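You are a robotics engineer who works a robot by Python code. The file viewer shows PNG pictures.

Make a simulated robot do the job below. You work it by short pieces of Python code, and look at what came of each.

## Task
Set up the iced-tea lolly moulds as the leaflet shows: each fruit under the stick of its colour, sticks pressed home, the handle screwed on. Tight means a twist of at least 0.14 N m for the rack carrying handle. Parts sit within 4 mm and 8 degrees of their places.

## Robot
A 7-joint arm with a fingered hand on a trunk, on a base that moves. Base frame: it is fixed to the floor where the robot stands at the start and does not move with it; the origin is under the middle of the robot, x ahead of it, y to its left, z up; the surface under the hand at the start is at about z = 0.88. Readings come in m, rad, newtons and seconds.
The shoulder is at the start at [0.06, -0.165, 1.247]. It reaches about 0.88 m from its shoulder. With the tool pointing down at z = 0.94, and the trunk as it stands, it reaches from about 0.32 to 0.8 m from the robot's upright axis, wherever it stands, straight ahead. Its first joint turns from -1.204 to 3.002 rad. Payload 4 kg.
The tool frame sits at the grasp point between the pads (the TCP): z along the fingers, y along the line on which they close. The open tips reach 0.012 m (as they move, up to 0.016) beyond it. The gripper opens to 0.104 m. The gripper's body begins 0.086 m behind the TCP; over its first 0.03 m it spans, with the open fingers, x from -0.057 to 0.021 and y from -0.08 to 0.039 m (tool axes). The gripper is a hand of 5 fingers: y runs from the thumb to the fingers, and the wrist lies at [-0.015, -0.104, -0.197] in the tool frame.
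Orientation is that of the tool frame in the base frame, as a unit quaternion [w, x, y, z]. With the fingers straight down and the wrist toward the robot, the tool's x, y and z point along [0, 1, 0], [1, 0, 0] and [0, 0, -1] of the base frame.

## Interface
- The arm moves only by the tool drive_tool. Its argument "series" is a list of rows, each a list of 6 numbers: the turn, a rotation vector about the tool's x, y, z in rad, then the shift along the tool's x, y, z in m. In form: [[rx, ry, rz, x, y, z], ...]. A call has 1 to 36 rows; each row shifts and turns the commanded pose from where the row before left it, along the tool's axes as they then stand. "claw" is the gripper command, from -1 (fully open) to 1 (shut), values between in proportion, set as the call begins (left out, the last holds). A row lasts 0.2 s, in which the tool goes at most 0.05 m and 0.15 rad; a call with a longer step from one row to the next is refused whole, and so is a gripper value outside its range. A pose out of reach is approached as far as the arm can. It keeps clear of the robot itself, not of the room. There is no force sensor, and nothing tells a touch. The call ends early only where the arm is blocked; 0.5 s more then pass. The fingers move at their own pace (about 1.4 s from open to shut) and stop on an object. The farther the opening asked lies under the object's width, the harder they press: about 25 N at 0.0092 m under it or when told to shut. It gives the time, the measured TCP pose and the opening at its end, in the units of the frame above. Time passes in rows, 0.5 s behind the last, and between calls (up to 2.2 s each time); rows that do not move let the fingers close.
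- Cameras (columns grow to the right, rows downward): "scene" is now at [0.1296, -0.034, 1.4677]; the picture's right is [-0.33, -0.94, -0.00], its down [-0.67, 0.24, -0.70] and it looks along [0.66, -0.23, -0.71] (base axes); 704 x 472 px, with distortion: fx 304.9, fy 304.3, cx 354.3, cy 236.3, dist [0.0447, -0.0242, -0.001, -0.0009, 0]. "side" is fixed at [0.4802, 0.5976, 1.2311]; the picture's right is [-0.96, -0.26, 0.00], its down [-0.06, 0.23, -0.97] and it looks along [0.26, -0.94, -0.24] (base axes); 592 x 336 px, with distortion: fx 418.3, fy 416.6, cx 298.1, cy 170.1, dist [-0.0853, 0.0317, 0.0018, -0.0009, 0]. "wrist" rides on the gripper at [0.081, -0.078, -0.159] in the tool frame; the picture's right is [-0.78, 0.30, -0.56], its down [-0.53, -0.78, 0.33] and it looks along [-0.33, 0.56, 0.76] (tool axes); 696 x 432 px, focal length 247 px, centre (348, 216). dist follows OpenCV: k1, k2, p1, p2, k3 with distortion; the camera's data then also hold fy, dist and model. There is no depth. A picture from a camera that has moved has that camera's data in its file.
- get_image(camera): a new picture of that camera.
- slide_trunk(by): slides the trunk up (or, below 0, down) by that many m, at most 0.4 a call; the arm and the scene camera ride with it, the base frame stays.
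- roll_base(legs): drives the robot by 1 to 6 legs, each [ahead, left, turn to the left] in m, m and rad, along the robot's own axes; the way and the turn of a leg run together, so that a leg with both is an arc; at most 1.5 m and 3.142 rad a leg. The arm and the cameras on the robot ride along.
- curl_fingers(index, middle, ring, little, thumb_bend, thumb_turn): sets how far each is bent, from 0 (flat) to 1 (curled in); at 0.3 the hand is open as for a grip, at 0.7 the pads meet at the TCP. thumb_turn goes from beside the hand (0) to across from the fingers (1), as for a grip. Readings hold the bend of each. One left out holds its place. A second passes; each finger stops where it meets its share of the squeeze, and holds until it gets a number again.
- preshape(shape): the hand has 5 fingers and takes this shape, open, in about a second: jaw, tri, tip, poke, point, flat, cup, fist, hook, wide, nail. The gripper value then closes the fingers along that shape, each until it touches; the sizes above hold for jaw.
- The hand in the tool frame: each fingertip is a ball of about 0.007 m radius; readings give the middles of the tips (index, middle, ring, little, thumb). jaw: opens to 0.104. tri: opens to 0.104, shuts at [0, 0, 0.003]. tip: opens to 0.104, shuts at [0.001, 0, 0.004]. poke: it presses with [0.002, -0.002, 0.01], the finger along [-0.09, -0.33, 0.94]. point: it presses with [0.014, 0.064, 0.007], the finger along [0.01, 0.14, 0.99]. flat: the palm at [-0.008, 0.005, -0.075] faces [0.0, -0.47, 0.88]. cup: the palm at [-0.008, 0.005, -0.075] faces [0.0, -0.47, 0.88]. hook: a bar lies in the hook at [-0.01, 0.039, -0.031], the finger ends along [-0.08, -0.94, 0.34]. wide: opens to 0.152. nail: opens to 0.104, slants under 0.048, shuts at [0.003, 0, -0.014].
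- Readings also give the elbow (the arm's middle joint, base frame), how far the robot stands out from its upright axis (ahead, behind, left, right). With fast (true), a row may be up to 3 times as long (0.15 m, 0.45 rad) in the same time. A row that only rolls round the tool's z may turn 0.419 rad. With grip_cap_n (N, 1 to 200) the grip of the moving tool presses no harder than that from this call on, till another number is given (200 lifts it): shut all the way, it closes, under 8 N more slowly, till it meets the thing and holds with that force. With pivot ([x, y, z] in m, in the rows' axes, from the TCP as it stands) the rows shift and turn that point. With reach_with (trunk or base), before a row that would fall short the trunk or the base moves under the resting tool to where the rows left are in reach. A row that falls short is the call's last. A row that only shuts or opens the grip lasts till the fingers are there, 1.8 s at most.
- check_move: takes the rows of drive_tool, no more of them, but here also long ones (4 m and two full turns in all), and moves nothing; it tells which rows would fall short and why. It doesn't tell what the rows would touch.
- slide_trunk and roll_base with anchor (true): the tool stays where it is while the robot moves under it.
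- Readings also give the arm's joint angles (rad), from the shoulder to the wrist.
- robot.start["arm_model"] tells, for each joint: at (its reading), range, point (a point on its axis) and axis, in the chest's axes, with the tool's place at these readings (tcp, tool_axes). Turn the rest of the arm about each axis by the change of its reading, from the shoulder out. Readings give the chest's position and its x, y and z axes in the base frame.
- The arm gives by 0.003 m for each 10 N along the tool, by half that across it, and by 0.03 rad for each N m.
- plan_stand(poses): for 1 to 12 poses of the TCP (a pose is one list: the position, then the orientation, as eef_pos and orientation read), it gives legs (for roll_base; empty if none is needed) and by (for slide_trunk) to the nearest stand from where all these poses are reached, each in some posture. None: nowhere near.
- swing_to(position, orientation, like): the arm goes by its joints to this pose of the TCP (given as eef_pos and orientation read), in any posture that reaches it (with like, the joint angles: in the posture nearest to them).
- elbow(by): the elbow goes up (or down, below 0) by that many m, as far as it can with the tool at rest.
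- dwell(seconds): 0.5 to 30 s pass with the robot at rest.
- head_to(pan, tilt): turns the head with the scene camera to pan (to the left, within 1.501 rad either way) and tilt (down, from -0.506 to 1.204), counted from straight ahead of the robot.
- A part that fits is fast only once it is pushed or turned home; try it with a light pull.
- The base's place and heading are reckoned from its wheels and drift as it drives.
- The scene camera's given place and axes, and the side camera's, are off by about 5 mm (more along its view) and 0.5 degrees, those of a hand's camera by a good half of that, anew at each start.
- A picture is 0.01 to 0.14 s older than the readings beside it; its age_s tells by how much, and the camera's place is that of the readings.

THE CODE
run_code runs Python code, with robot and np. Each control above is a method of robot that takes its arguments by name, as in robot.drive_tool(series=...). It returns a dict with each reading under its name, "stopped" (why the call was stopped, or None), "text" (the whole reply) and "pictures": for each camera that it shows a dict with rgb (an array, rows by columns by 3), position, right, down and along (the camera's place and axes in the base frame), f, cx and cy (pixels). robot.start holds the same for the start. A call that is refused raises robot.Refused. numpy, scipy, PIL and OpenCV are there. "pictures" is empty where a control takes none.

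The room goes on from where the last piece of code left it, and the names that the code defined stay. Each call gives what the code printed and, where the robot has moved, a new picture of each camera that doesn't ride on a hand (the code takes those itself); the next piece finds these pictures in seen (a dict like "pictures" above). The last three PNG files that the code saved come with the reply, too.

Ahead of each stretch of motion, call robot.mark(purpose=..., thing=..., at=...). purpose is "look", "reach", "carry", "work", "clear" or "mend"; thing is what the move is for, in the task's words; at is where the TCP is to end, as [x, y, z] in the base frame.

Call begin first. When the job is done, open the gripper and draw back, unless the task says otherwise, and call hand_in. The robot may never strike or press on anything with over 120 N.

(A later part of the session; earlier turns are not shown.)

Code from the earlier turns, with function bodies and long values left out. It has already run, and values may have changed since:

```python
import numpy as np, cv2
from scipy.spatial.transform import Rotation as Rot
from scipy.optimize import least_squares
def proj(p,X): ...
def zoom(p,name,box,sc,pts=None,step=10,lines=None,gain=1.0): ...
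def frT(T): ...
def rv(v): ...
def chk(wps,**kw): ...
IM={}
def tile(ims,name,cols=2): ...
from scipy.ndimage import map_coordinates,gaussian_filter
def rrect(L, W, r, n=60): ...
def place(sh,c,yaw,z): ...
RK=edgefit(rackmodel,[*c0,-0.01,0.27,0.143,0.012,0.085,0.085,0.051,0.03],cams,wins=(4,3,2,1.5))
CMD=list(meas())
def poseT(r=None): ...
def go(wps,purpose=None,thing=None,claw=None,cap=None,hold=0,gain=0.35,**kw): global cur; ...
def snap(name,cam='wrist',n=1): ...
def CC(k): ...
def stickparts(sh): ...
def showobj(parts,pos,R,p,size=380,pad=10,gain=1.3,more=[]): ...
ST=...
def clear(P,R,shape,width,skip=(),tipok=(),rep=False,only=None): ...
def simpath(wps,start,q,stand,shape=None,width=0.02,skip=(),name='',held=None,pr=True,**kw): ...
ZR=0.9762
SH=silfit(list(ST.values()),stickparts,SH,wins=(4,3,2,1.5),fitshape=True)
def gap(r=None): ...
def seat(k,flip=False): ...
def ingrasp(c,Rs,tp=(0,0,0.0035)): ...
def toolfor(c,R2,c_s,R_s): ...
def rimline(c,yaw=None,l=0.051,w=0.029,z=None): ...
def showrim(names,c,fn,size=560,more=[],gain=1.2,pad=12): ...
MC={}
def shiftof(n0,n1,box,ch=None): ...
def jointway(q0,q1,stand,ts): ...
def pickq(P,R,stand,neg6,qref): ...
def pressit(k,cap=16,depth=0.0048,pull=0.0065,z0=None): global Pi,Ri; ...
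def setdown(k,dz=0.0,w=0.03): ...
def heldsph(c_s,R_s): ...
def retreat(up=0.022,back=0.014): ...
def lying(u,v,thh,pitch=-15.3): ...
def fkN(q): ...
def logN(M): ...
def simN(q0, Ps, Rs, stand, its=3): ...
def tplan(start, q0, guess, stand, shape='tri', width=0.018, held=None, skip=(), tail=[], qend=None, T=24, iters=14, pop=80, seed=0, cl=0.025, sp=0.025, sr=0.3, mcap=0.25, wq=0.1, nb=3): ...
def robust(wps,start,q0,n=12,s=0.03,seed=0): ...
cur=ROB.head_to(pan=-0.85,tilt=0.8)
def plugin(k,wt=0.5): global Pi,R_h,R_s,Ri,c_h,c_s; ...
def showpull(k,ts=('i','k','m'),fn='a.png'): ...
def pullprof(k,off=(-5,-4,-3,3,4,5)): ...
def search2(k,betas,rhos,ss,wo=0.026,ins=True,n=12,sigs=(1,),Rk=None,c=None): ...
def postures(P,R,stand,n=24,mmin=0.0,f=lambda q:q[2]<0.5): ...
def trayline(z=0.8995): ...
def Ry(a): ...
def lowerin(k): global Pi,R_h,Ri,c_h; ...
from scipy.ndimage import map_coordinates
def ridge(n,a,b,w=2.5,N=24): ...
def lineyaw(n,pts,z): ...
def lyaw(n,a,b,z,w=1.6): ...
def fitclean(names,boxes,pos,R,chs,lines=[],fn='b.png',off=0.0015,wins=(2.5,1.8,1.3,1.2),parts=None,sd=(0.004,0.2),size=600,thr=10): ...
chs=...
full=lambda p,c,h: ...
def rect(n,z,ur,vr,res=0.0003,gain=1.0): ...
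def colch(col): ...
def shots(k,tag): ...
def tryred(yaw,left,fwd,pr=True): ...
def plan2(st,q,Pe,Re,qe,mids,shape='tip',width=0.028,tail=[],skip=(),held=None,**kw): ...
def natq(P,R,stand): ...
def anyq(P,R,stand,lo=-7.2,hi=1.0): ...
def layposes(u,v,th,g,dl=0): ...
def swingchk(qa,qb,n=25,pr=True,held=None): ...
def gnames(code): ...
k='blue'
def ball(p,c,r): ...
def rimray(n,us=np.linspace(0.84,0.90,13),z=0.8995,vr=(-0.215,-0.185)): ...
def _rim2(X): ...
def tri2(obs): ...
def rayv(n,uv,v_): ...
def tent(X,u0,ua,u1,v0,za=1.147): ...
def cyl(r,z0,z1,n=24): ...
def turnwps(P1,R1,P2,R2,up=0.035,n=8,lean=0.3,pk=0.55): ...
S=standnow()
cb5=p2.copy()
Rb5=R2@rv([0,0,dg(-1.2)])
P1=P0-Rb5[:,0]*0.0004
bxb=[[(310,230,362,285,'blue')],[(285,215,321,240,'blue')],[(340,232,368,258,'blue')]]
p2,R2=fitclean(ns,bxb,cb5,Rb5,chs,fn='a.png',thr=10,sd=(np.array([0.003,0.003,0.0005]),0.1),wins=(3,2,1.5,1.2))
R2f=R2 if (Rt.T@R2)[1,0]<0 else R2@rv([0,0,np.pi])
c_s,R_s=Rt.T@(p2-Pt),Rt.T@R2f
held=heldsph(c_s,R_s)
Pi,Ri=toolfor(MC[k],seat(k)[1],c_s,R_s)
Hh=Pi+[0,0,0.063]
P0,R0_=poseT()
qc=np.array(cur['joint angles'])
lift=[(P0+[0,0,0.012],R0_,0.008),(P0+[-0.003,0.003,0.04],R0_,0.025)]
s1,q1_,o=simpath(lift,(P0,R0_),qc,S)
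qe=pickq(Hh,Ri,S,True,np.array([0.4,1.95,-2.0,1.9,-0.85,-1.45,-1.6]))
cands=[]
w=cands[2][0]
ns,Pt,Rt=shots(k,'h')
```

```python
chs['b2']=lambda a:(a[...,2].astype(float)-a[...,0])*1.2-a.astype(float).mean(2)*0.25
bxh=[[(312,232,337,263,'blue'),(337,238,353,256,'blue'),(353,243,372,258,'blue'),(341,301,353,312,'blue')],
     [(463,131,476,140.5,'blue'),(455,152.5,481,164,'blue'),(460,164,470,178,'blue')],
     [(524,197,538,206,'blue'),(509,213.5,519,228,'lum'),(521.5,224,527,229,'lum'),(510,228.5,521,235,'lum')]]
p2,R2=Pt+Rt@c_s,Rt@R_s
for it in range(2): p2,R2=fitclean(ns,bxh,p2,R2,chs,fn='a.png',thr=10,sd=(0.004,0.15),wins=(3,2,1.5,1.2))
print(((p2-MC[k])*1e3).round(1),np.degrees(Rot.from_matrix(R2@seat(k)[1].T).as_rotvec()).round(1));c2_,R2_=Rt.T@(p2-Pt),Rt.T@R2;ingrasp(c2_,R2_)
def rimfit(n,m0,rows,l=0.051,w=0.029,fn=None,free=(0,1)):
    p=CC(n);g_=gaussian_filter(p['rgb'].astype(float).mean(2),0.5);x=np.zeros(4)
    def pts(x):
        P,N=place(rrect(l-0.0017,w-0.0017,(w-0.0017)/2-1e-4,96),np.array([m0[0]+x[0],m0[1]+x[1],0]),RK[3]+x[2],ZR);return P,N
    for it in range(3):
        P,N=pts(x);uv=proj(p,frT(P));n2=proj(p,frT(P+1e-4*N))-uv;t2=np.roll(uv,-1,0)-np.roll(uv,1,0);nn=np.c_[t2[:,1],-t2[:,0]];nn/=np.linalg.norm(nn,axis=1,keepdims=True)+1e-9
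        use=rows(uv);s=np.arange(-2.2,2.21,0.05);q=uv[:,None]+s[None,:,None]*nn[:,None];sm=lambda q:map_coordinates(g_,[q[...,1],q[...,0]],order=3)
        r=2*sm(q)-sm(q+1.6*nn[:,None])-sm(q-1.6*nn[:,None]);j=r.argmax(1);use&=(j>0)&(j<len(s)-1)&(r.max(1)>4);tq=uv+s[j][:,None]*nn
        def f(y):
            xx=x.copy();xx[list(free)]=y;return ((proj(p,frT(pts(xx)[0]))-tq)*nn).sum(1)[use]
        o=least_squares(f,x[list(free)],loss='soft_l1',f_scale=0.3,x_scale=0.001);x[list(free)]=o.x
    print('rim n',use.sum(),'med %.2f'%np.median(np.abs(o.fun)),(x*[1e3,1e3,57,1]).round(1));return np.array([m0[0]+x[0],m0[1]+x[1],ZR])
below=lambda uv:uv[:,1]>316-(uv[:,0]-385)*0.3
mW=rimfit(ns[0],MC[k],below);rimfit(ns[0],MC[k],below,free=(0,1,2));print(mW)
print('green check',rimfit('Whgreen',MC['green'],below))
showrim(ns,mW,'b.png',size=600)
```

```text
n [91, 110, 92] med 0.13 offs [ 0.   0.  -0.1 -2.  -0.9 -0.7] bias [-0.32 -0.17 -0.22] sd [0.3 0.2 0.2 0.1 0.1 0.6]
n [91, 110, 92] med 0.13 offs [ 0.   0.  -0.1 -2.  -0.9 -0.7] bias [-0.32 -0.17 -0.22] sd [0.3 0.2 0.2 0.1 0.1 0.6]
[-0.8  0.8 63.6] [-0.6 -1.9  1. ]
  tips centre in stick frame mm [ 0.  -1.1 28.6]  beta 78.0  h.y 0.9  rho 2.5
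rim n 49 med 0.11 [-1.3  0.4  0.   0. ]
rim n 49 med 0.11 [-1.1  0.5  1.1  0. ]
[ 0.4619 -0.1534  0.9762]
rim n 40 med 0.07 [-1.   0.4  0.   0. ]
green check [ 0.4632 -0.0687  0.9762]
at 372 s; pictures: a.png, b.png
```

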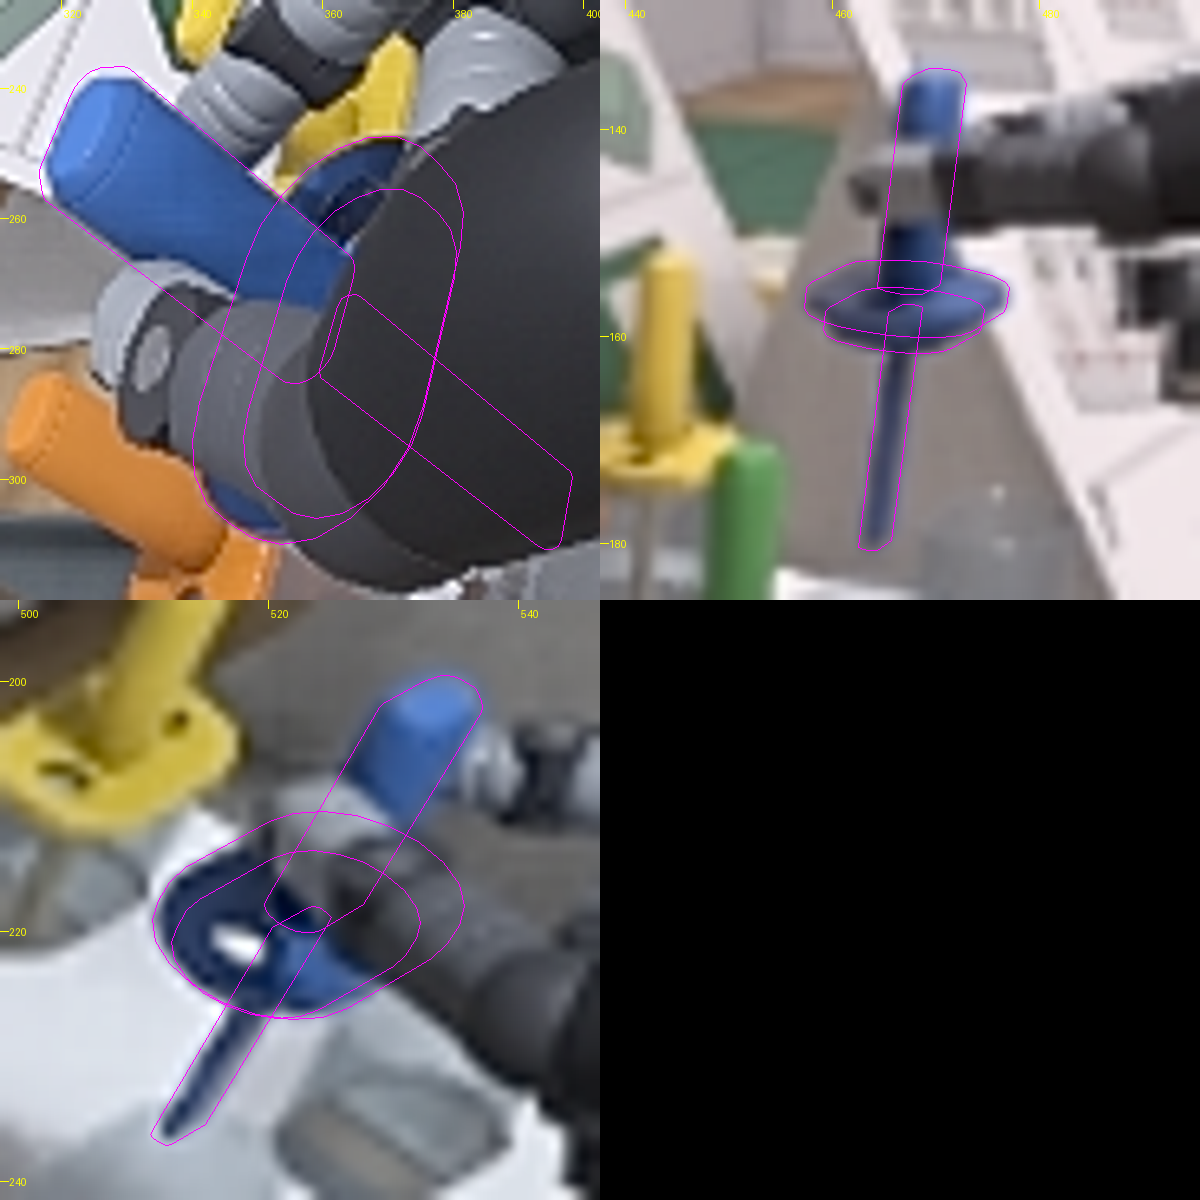

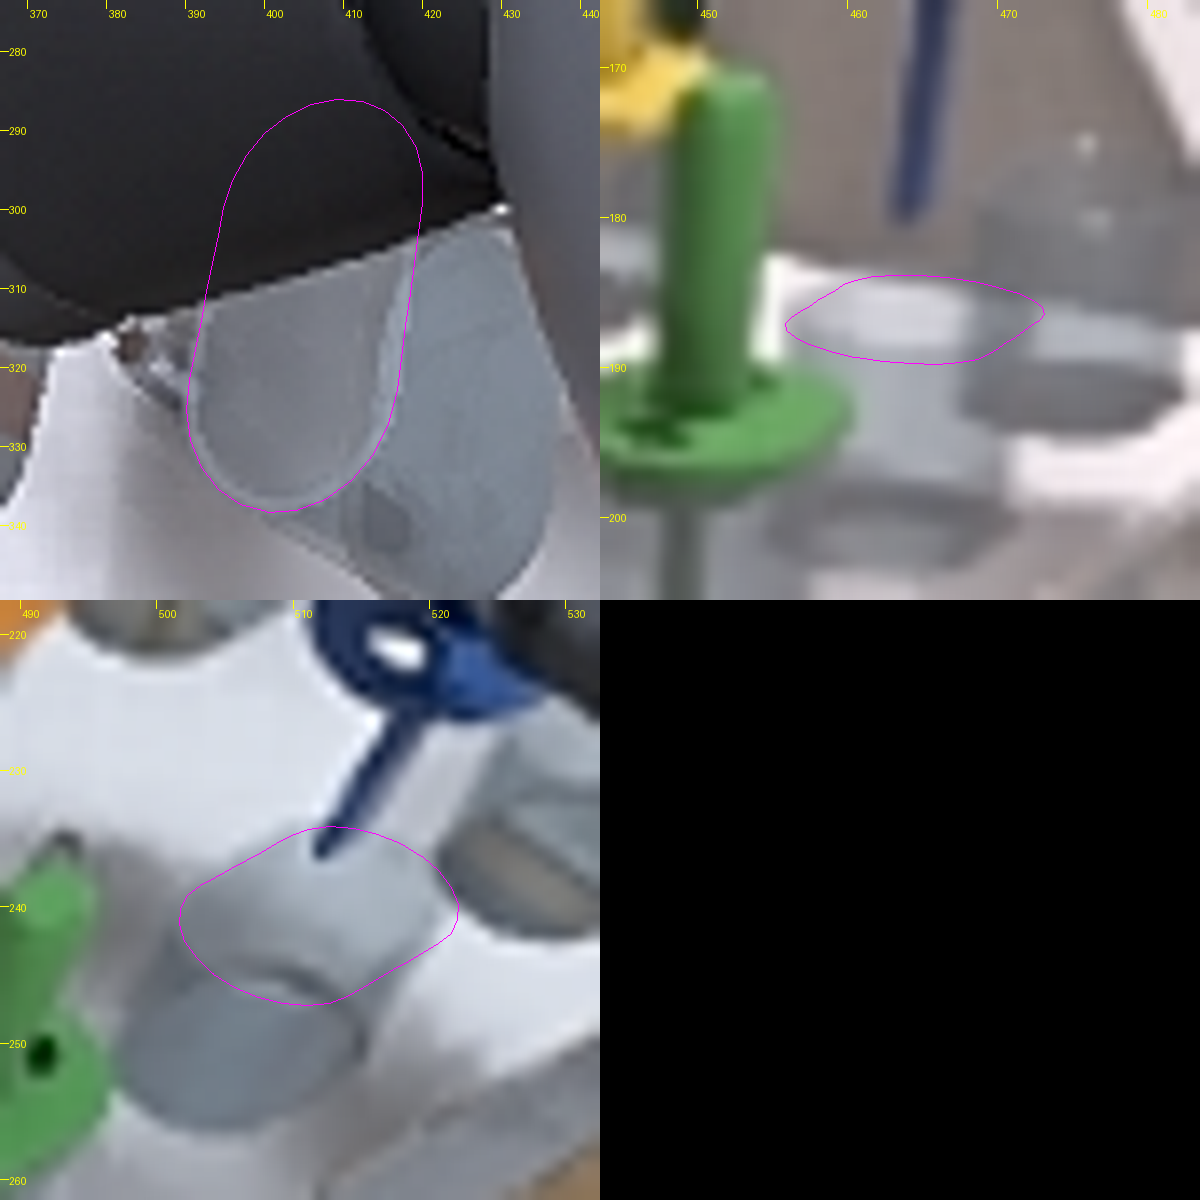

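```python
c_s,R_s=c2_,R2_;MC[k]=np.array([0.4622,-0.1531,ZR]);CMD[0],CMD[1]=Pt.copy(),Rt.copy()
Pi,Ri=toolfor(MC[k],seat(k)[1],c_s,R_s);c_h,R_h=c_s.copy(),R_s.copy();print(Pi,clear(Pi,Ri,'tip',0.029,rep=True,skip=['s_'+k]))
w_=[(Pi+[0,0,0.045],Ri,0.012),(Pi+[0,0,0.0078],Ri,0.011)];simpath(w_+[(Pi,Ri)],poseT(),cur['joint angles'],S,name='ins')
go(w_,'carry','blue stick')
ns,Pt,Rt=shots(k,'i')
def autobx(bx0,ns0,p0,ns1,p1):
    o=[]
    for b,n0,n1 in zip(bx0,ns0,ns1):
        d=proj(CC(n1),frT(p1))[0]-proj(CC(n0),frT(p0))[0];o.append([(x0+d[0],y0+d[1],x1+d[0],y1+d[1],ch) for x0,y0,x1,y1,ch in b])
    return o
nsh=[c_+'h'+k for c_ in 'WDS'];ph=p2.copy()
tile([showobj(stickparts(SH),Pt+Rt@c_s,Rt@R_s,CC(n),size=600,pad=8,more=[rimline(MC[k])]) for n in ns],'a.png');print(Pt,CMD[0],Pi)
```

```text
[ 0.4599 -0.1529  1.0056] {'cups': np.float64(20.3), 's_green': np.float64(31.2), 'rack': np.float64(33.6), 's_orange': np.float64(64.0), 's_red': np.float64(77.0)}
ins        rows 7 ikerr 0.0mm jm 0.44 arm 0.152 body 0.159 dq 0.04 q [ 0.39  1.95 -2.05  1.95 -0.74 -1.47 -1.69] E [ 0.28 -0.02  1.35] {}
t 374.2 P [ 0.4625 -0.1519  1.0145] w 0.0146 stop None q [0.374, 1.984, -2.021, 1.986, -0.744, -1.47, -1.705] elb [ 0.28  -0.025  1.36 ]
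  err mm [2.3 1.4 1.2] deg [ 0.08 -0.03 -0.1 ] rows 6  eef-cam [ 0.7 -0.8 -0.1]
[ 0.4614 -0.1519  1.0142] [ 0.4607 -0.1524  1.0138] [ 0.4599 -0.1529  1.0056]
at 374 s; pictures: scene, side, a.png
```

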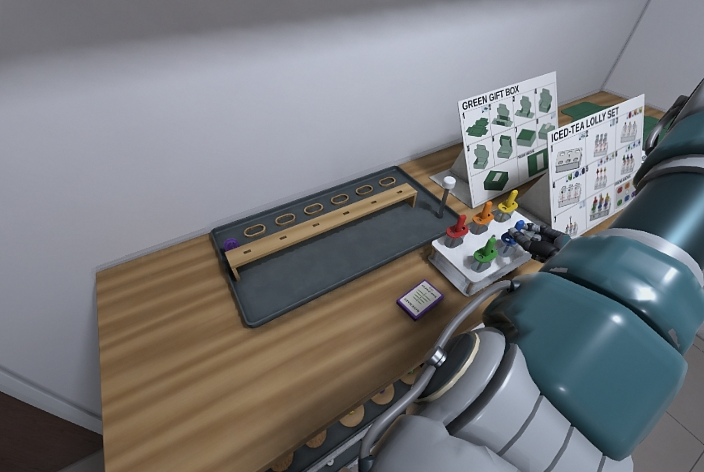

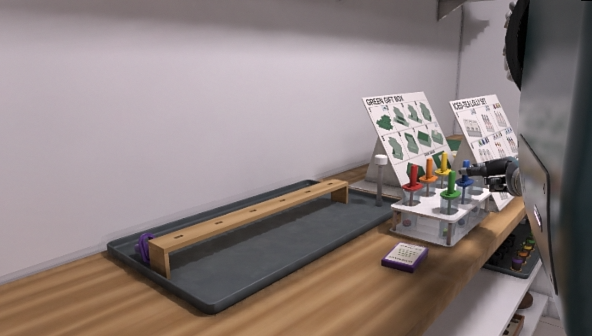

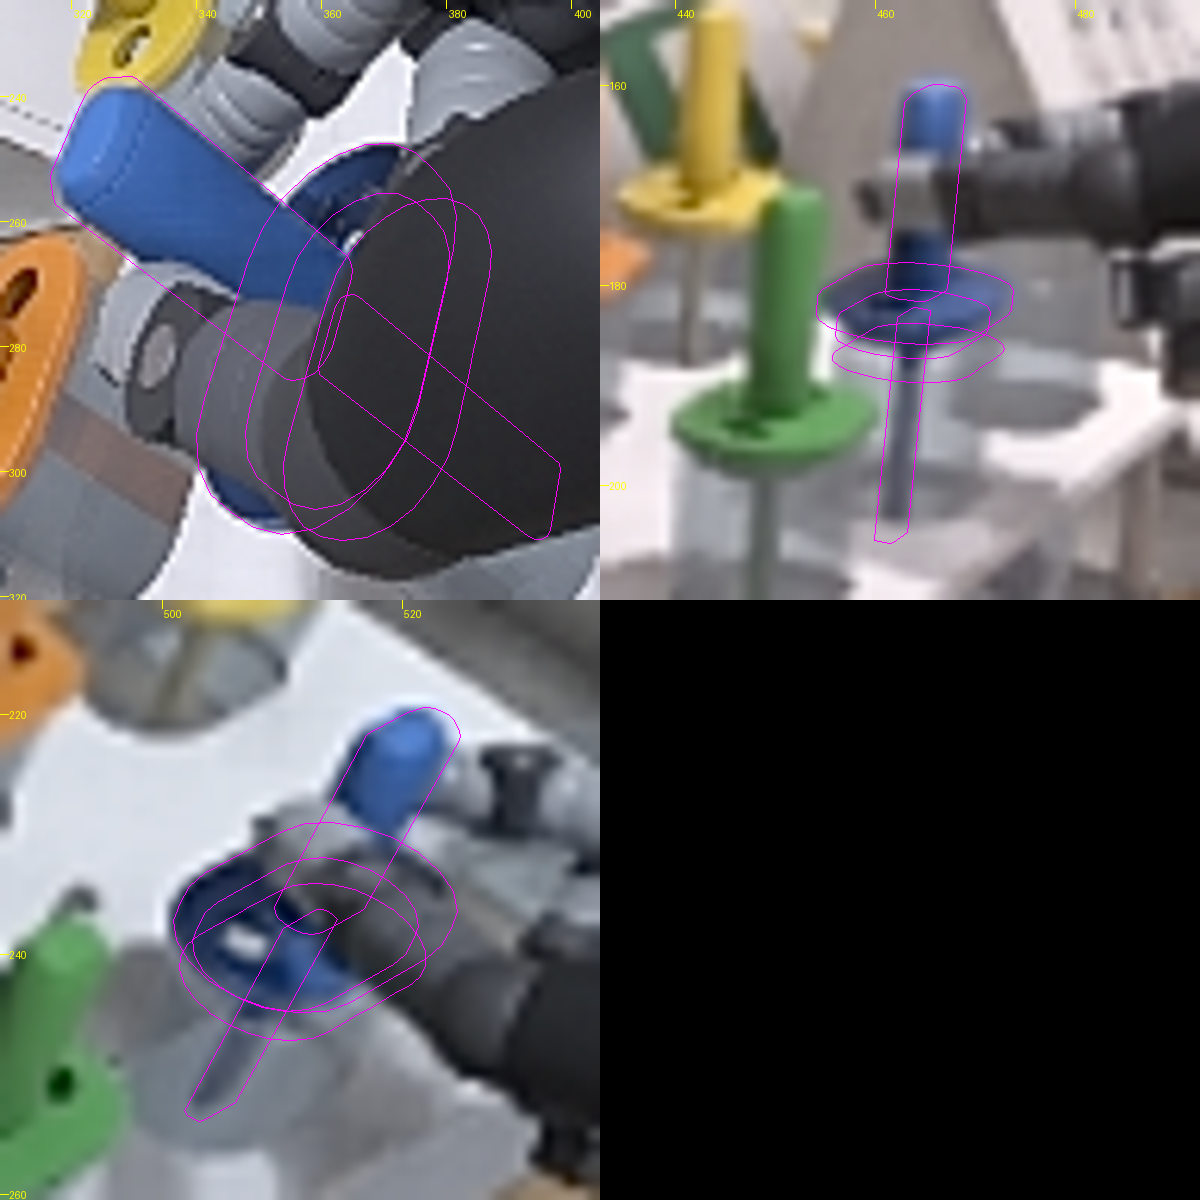

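```python
def fitnow(k,ns,bx0,ns0,p0,fn='a.png',pose=None):
    Pt,Rt=IM[ns[0]]['pose'];p2,R2=(Pt+Rt@c_s,Rt@R_s) if pose is None else pose
    bx=autobx(bx0,ns0,p0,ns,p2);bx[0]=bx0[0]
    for it in range(2): p2,R2=fitclean(ns,bx,p2,R2,chs,fn=fn if it else None,thr=10,sd=(0.004,0.15),wins=(3,2,1.5,1.2))
    print('stick-seat',((p2-MC[k])*1e3).round(1),np.degrees(Rot.from_matrix(R2@seat(k)[1].T).as_rotvec()).round(1),'gap',gap());ingrasp(Rt.T@(p2-Pt),Rt.T@R2)
    return p2,R2
p2,R2=fitnow(k,ns,bxh,nsh,ph)
for n in (nsh[1],ns[1]):
    a=IM[n]['rgb'].astype(float)
    for r in (187,189,194,195): print(n,r,a[r,453:475].mean(1).round().astype(int))
tile([zoom(IM[n],None,(450,172,480,202),19,gain=1.2,step=5) for n in (nsh[1],ns[1])],'b.png',2)
```

```text
n [91, 71, 83] med 0.14 offs [ 0.   0.   0.4 -1.3 -1.  -0.2] bias [-0.33 -0.29 -0.22] sd [0.3 0.2 0.3 0.1 0.1 0.6]
n [92, 71, 83] med 0.14 offs [ 0.   0.   0.4 -1.3 -1.  -0.3] bias [-0.32 -0.29 -0.22] sd [0.3 0.2 0.3 0.1 0.1 0.6]
stick-seat [1.8 0.9 8.3] [ 0.1  0.  -0.5] gap 0.0126
  tips centre in stick frame mm [ 0.2 -0.9 28.9]  beta 78.1  h.y 0.9  rho 2.0
Dhblue 187 [ 87 177 243 176 157 170 185 190 201 204 205 203 201 201 189 154 125 120 118 122 156 169]
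Dhblue 189 [ 91 191 233 168 137 143 152 155 163 169 169 169 163 163 151 124 107 108 112 128 154 163]
Dhblue 194 [109 105 109 109 111 110 103 117 159 165 163 158 158 157 156 148 132 109 103 107 104  97]
Dhblue 195 [110 107 112 110 108 102 106 145 164 164 163 158 159 157 156 152 148 145 170 209 201 167]
Diblue 187 [ 82 173 240 174 157 171 184 177 184 130  42  50 102 163 171 147 123 119 117 121 155 168]
Diblue 189 [ 85 184 230 165 134 141 149 153 162 123  70  86 141 160 147 124 107 106 111 127 153 164]
Diblue 194 [105 101 105 106 107 106  96 114 153  89  72 101 161 157 157 150 132 109 104 106 104  97]
Diblue 195 [106 103 107 107 105  95 106 158 157  85  73 102 162 158 155 153 147 143 170 211 207 171]
at 374 s; pictures: a.png, b.png
```

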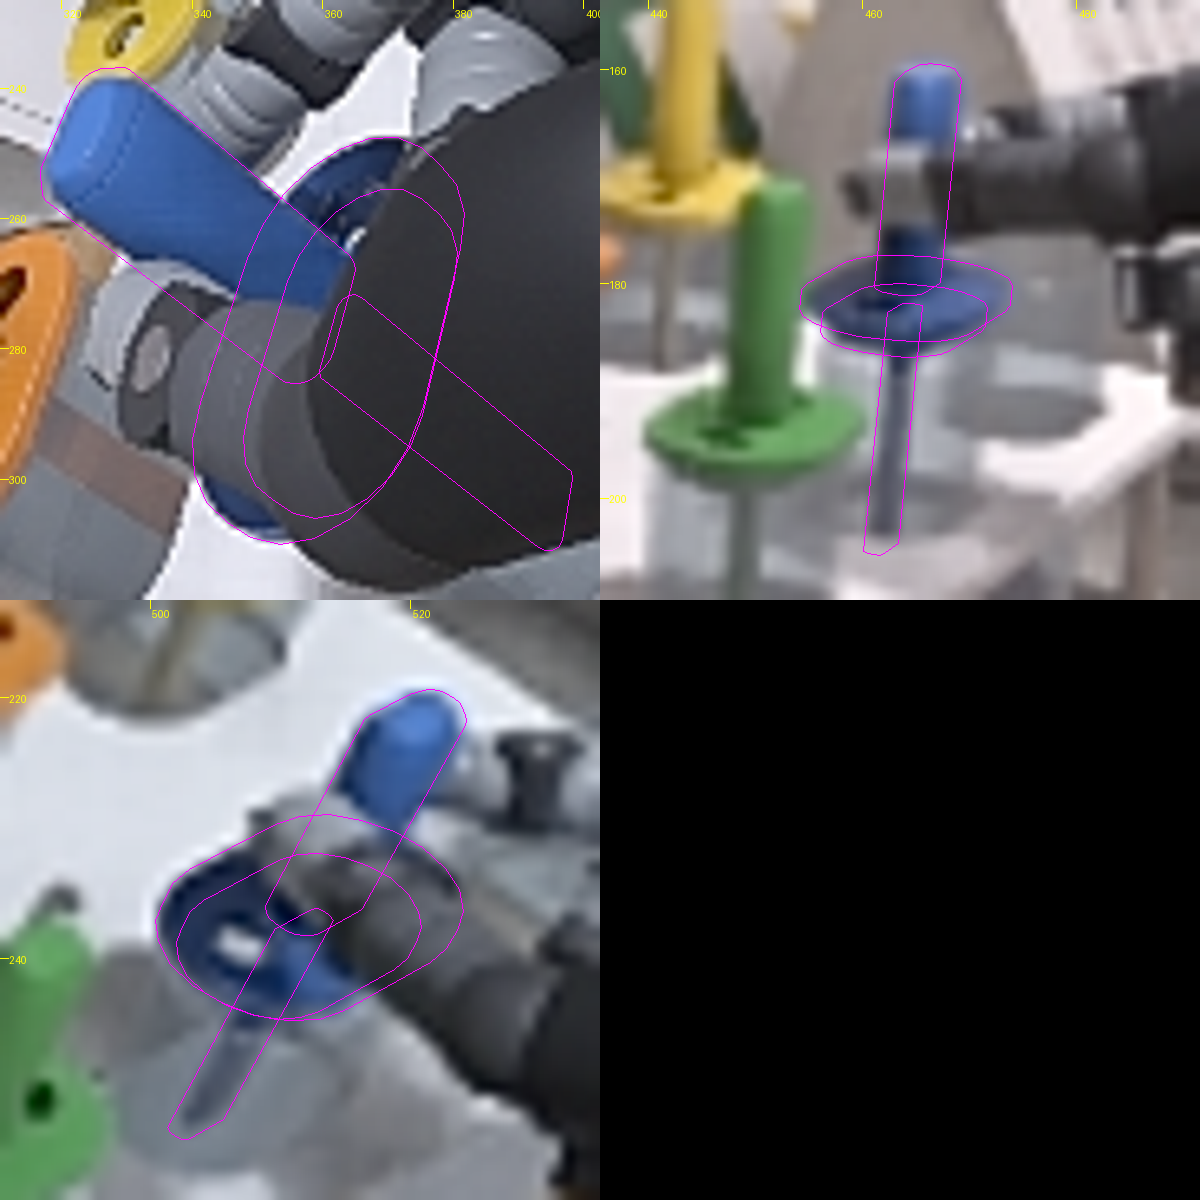

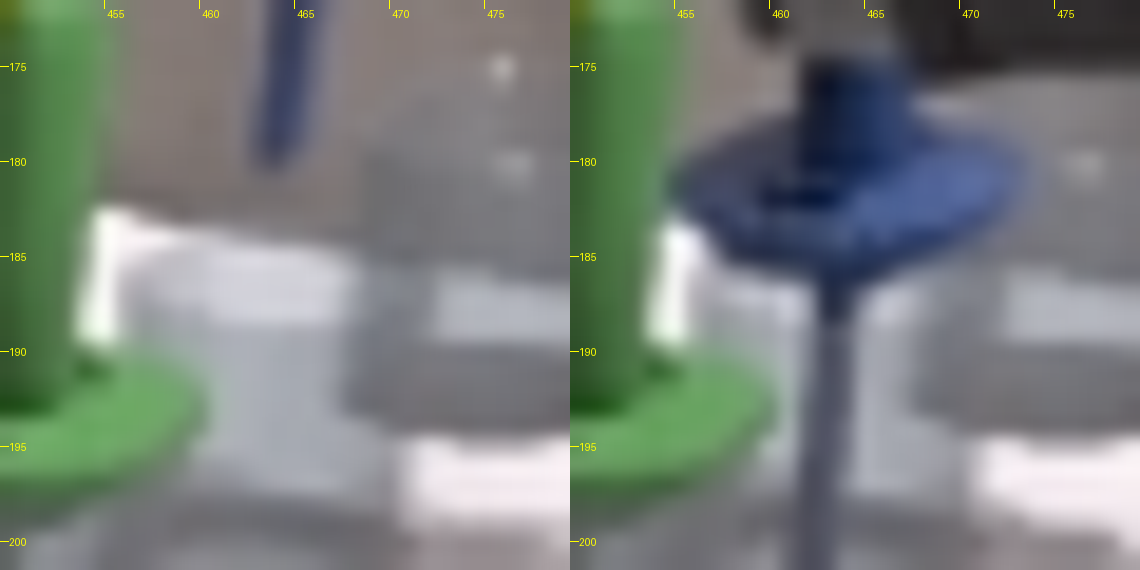

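```python
c_s,R_s=Rt.T@(p2-Pt),Rt.T@R2
P0,R0_=poseT();d_=np.array([-0.0013,-0.0006,0])
go([(P0+d_+[0,0,-0.0028],R0_,0.002),(P0+d_+[0,0,-0.0080],R0_,0.003)],'carry','blue stick',gain=0)
ns,Pt,Rt=shots(k,'j')
p2,R2=fitnow(k,ns,bxh,nsh,ph)
tile([zoom(IM[n],None,(450,172,480,202),19,gain=1.2,step=5) for n in ('Di'+k,ns[1])],'b.png',2)
```

```text
t 375.5 P [ 0.4602 -0.152   1.0053] w 0.0147 stop None q [0.377, 1.957, -2.035, 1.967, -0.738, -1.485, -1.696] elb [ 0.283 -0.027  1.353]
  err mm [0.1 0.8 0.2] deg [-0.03 -0.15 -0.07] rows 5  eef-cam [ 1.4  0.5 -1.5]
n [98, 61, 80] med 0.15 offs [ 0.   0.  -0.1 -1.9 -0.2 -1.4] bias [-0.36 -0.21 -0.3 ] sd [0.3 0.2 0.3 0.1 0.1 0.6]
n [97, 61, 80] med 0.15 offs [ 0.   0.  -0.1 -1.8 -0.2 -1.4] bias [-0.36 -0.21 -0.3 ] sd [0.3 0.2 0.3 0.1 0.1 0.7]
stick-seat [0.1 0.4 0.7] [ 0.5 -0.2 -0.9] gap 0.013
  tips centre in stick frame mm [ 0.2 -0.7 28.3]  beta 77.9  h.y 1.4  rho 1.6
at 376 s; pictures: scene, side, a.png, b.png
```

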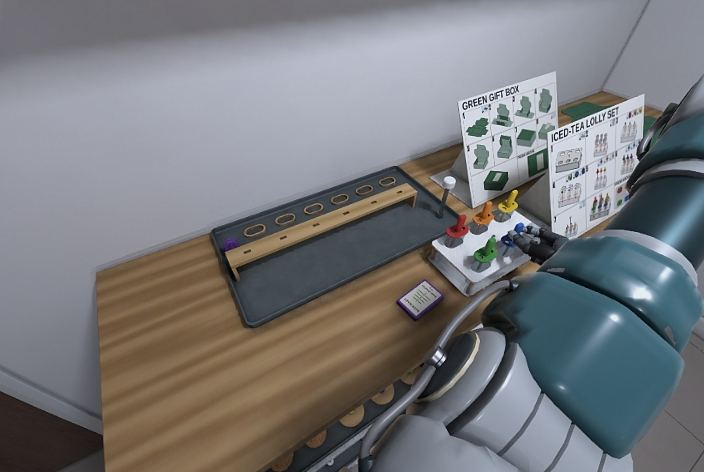

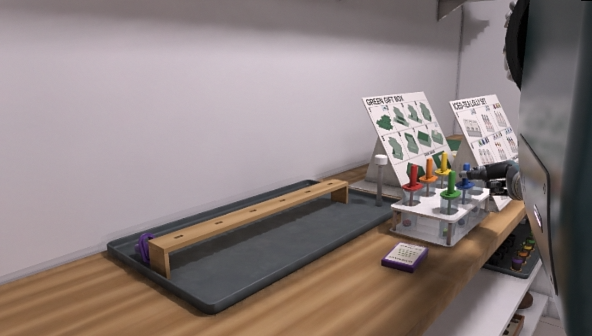

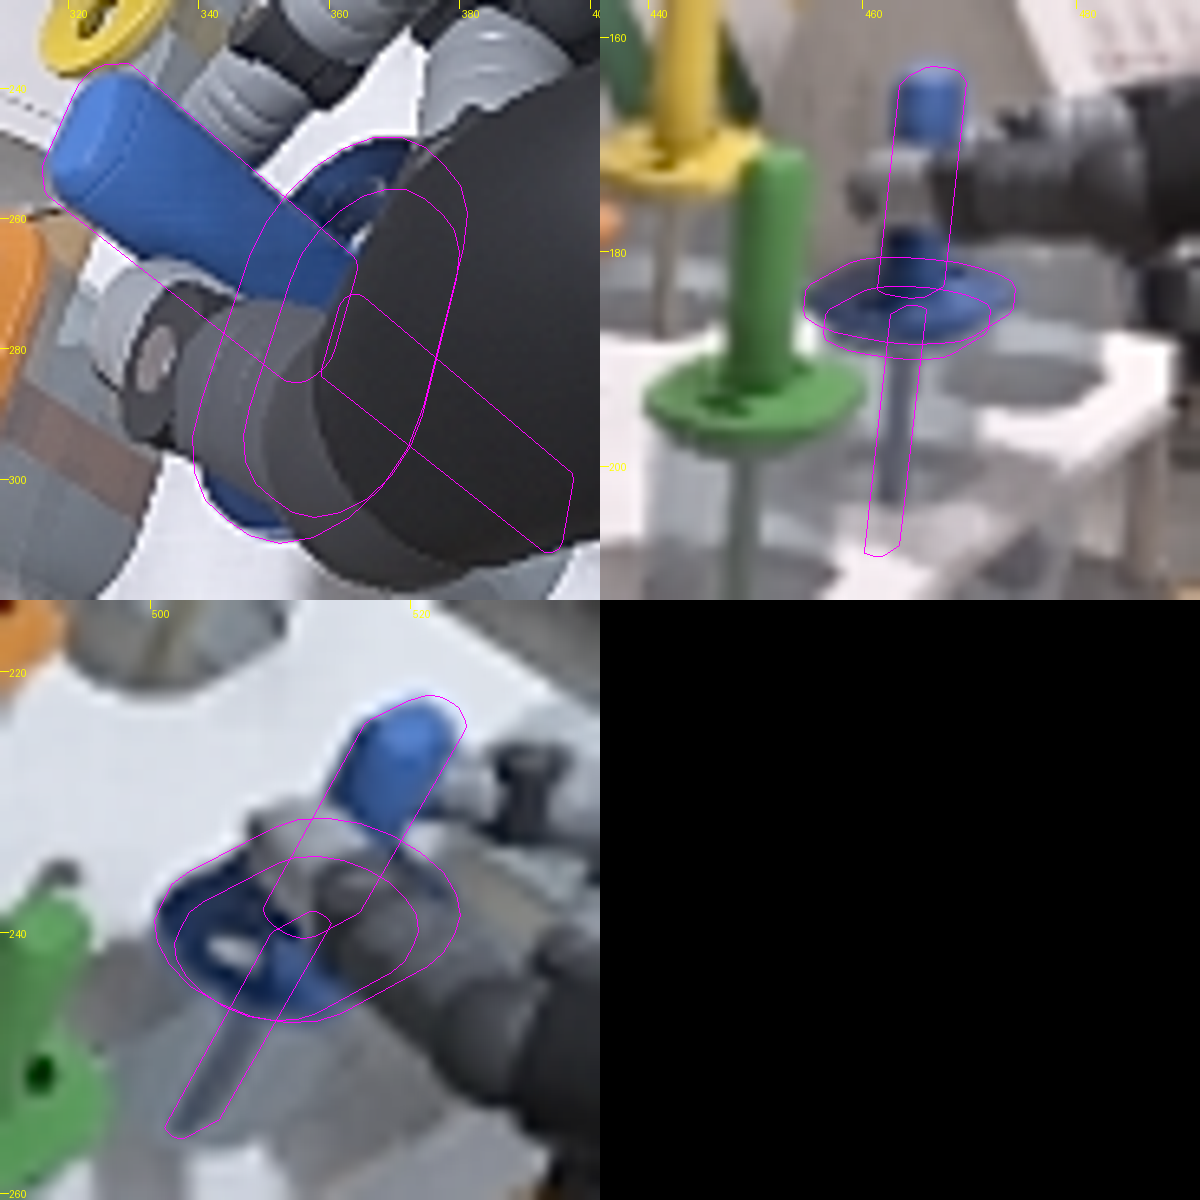

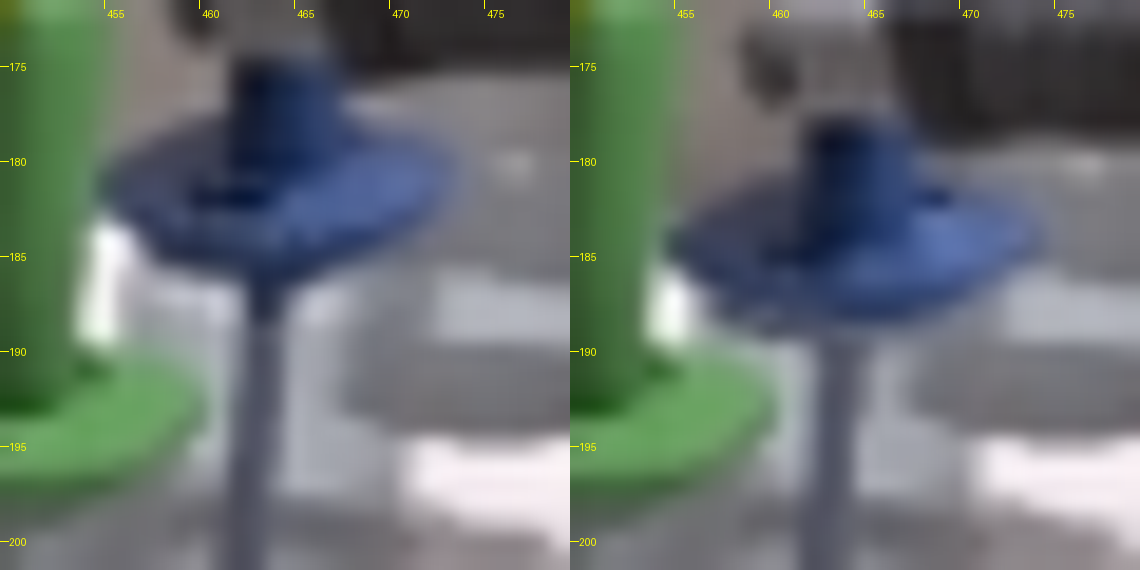

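```python
pressit(k,cap=18,depth=0.005,pull=0.007,z0=CMD[0][2]-0.0005)
showpull(k,ts=('j','k','m'));pullprof(k)
tile([zoom(IM[n+k],None,(445,175,480,232),13,gain=1.3,step=5) for n in ['Dk','Dm']],'b.png',2)
print('berry shift',shiftof('Dk'+k,'Dm'+k,(455,215,467,228),lambda a:a.astype(float).mean(2)))
```

```text
t 377.0 P [ 0.4589 -0.1544  1.0019] w 0.0127 stop None q [0.377, 1.939, -2.04, 1.955, -0.733, -1.492, -1.691] elb [ 0.286 -0.027  1.344]
  err mm [-0.3 -0.4  1.1] deg [ 0.05 -0.2   0.01] rows 5  eef-cam [-0.4 -2.1  1.1]
[[0.0046, 0.0135, 0.0036], [-0.0081, -0.0027, -0.0583], [-0.0253, -0.0048, -0.0652], [-0.0367, -0.0064, -0.0699], [0.0037, -0.0127, 0.0032]]
t 378.1 P [ 0.46   -0.1528  1.0123] w 0.0137 stop None q [0.368, 1.976, -2.023, 1.979, -0.742, -1.475, -1.698] elb [ 0.281 -0.024  1.362]
  err mm [ 0.7  0.  -0.9] deg [ 0.04  0.02 -0.01] rows 4  eef-cam [-0.2  0.4  1.8]
flange shift [ 0.15 -2.73]
pressed [42 45 48 48 47 44 40 30 20 10  1 -3 -6 -7 -8 -8 -8 -8 -7 -5]
pulled  [40 41 41 42 39 35 29 22 16 11  8  7  6  5  3  0 -2 -5 -6 -7]
pressed [60 60 59 58 57 49 40 28 16 12  8  7  5  5  5  5  5  5  5  5]
pulled  [59 58 59 60 55 47 37 25 18 13 10  8  7  7  7  6  6  6  6  5]
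berry shift [ 1.43 -1.46]
at 378 s; pictures: scene, side, a.png, b.png
```

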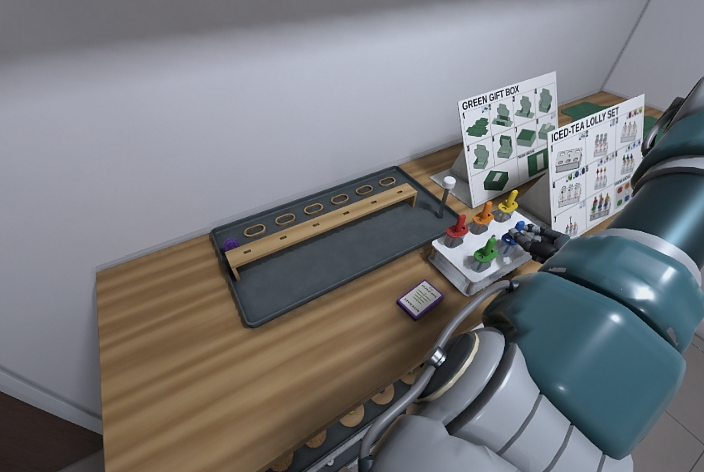

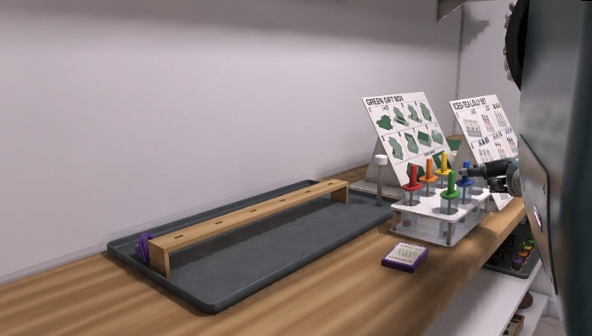

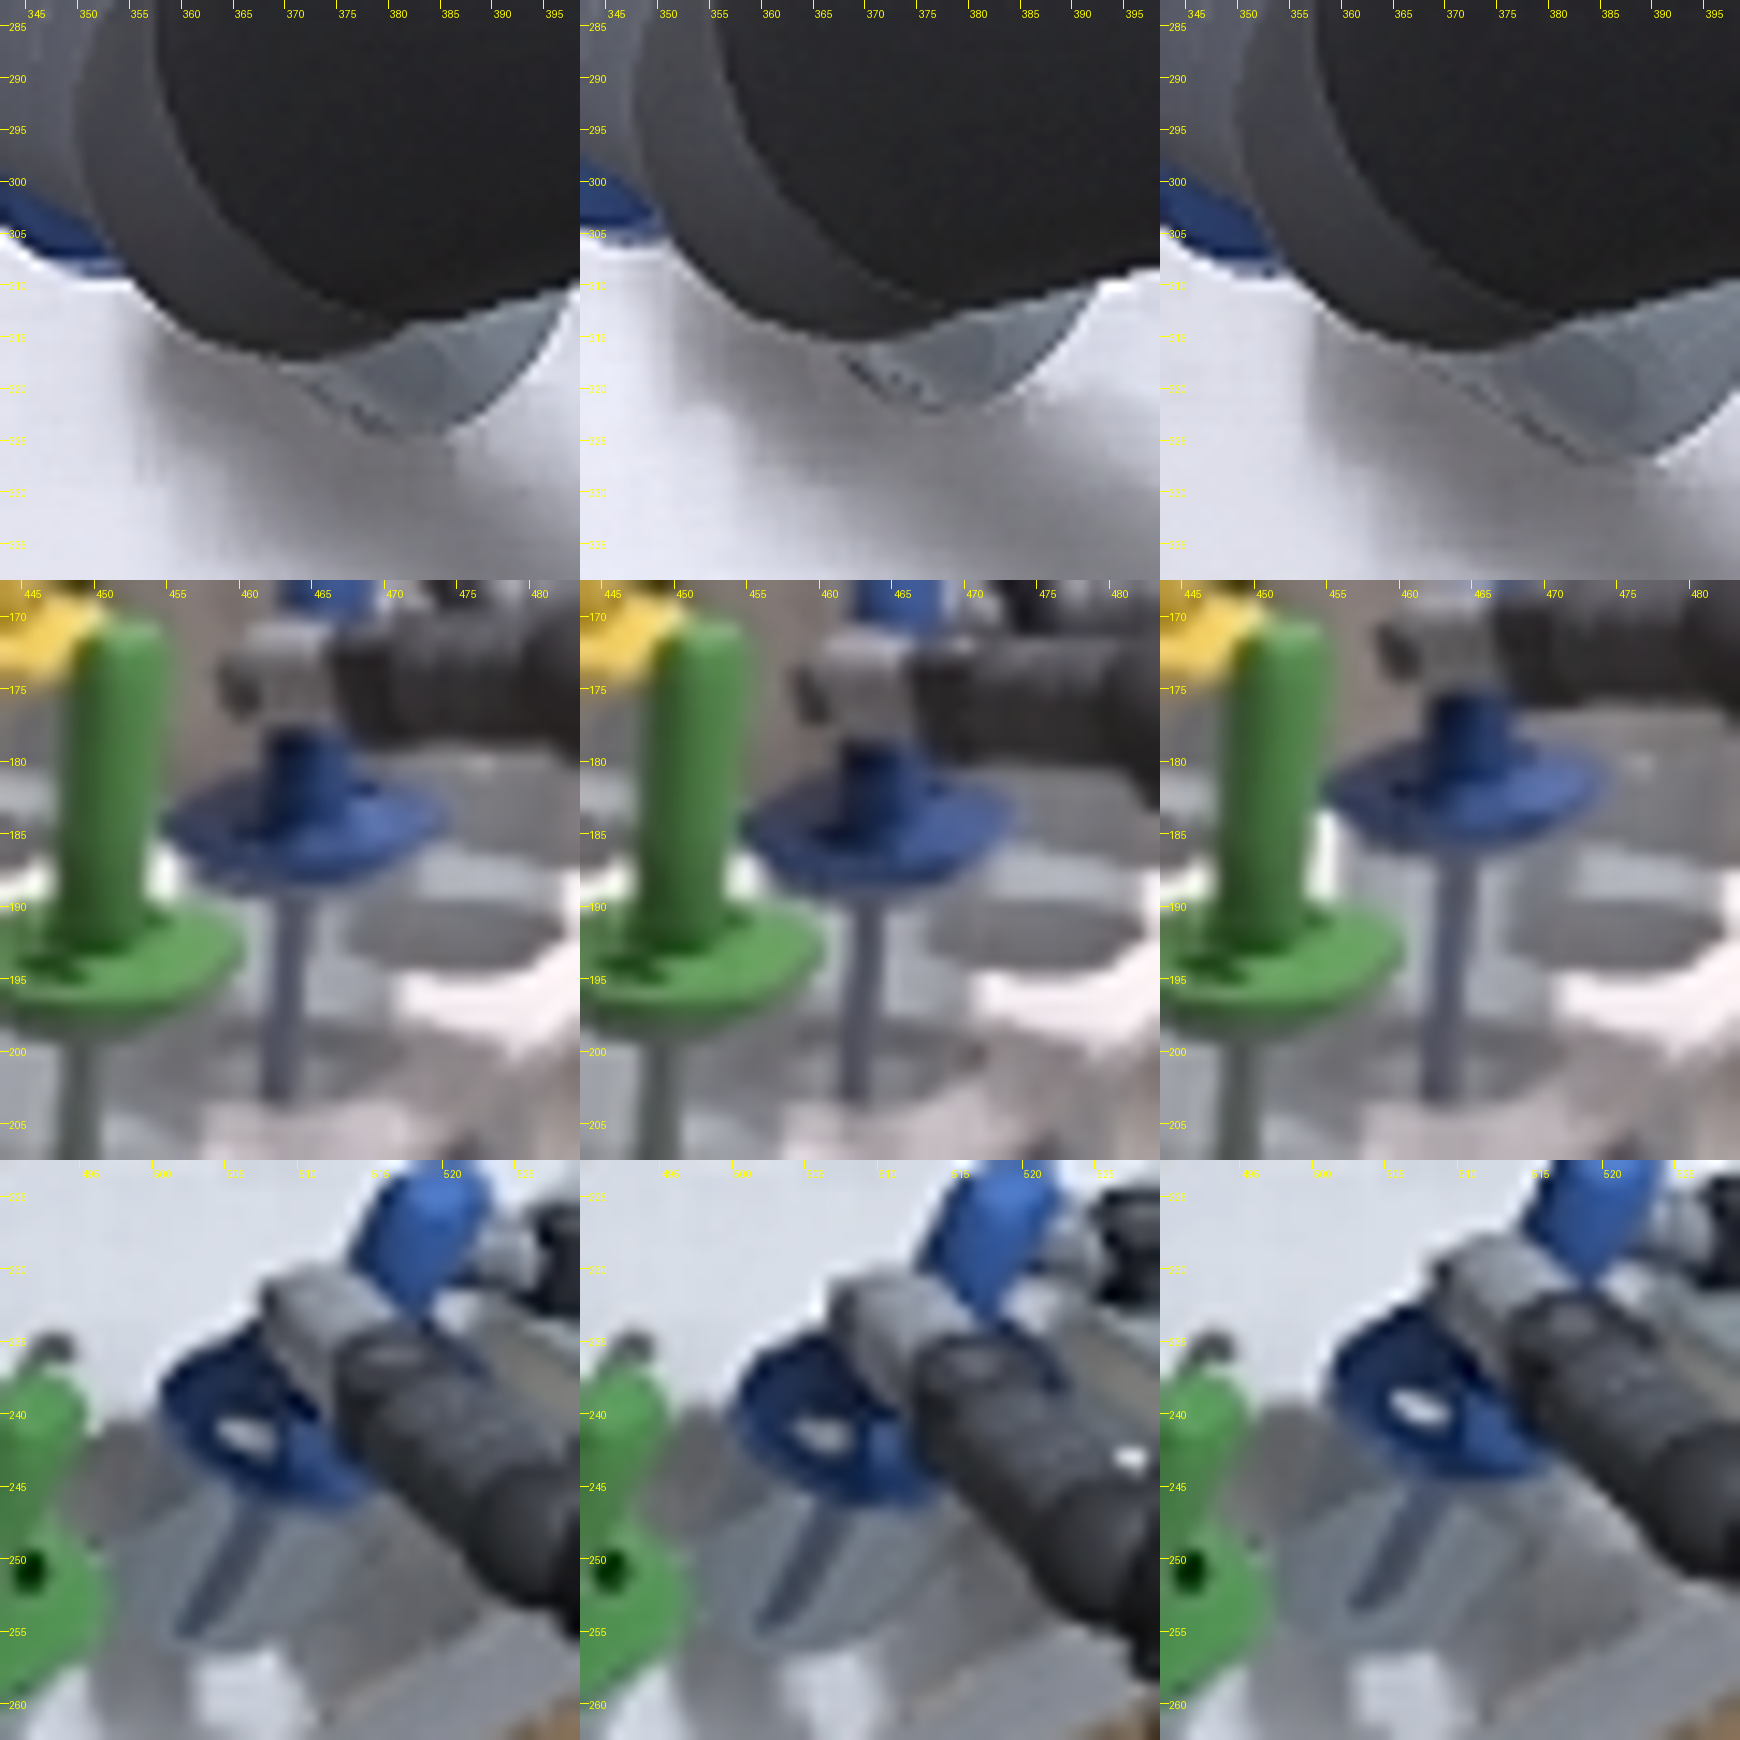

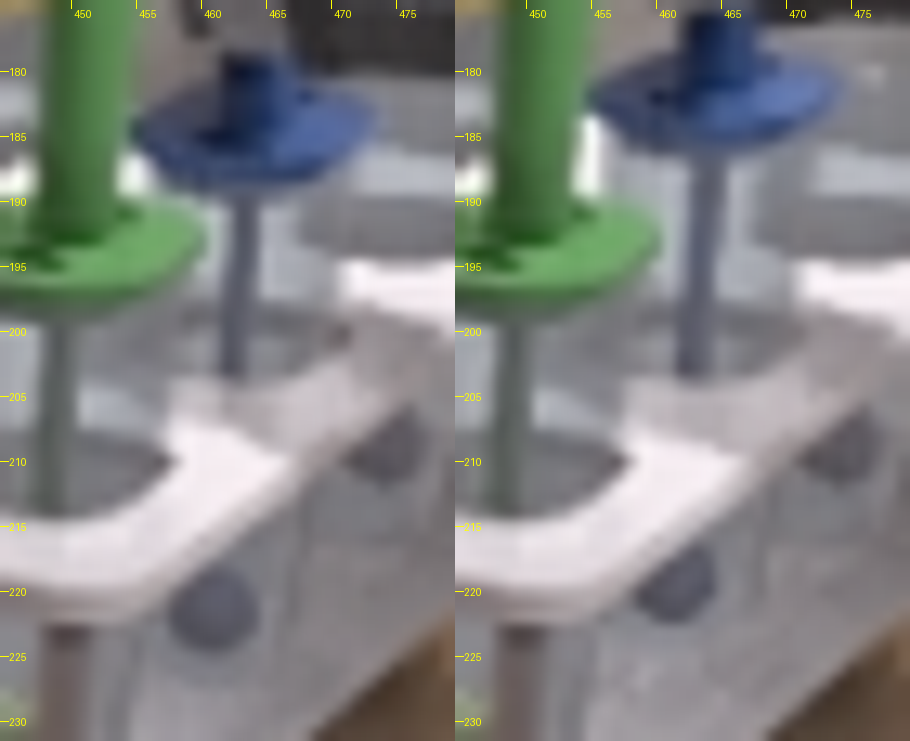

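```python
setdown(k,dz=0.0,w=0.028)
k='purple'
snap('Sa'+k,'scene',10);snap('Da'+k,'side',10)
print(ST[k][0],ST[k][1].round(3),[n for n in IM if 'purple' in n])
tile([showobj(stickparts(SH),ST[k][0],ST[k][1],CC(n+k),size=600,pad=16) for n in ['Sa','Da']]+[zoom(IM['Sa'+k],None,(205,222,255,272),12,gain=1.5),zoom(IM['Da'+k],None,(120,220,180,280),10,gain=1.5)],'a.png',2)
```

```text
t 378.8 P [ 0.4585 -0.1517  1.0047] w 0.0141 stop None q [0.37, 1.953, -2.032, 1.967, -0.737, -1.489, -1.695] elb [ 0.286 -0.025  1.354]
  err mm [-0.5  0.8 -1. ] deg [ 0.03 -0.02 -0.01] rows 2  eef-cam [-0.9  1.   0.9]
t 380.3 P [ 0.4584 -0.1517  1.0046] w 0.0271 stop None q [0.37, 1.953, -2.032, 1.967, -0.737, -1.487, -1.696] elb [ 0.286 -0.025  1.354]
  tips [[0.001, 0.0225, 0.0042], [-0.0096, -0.0034, -0.0503], [-0.0254, -0.0056, -0.0576], [-0.0369, -0.0083, -0.0635], [0.0005, -0.0218, 0.003]] [0.58, 0.96, 0.96, 0.97, 0.6, 1.0]
[0.8299 0.3891 0.9128] [[ 0.336  0.032  0.941]
 [ 0.048 -0.999  0.017]
 [ 0.941  0.039 -0.337]] ['Sapurple', 'Dapurple']
at 380 s; pictures: scene, side, a.png
```

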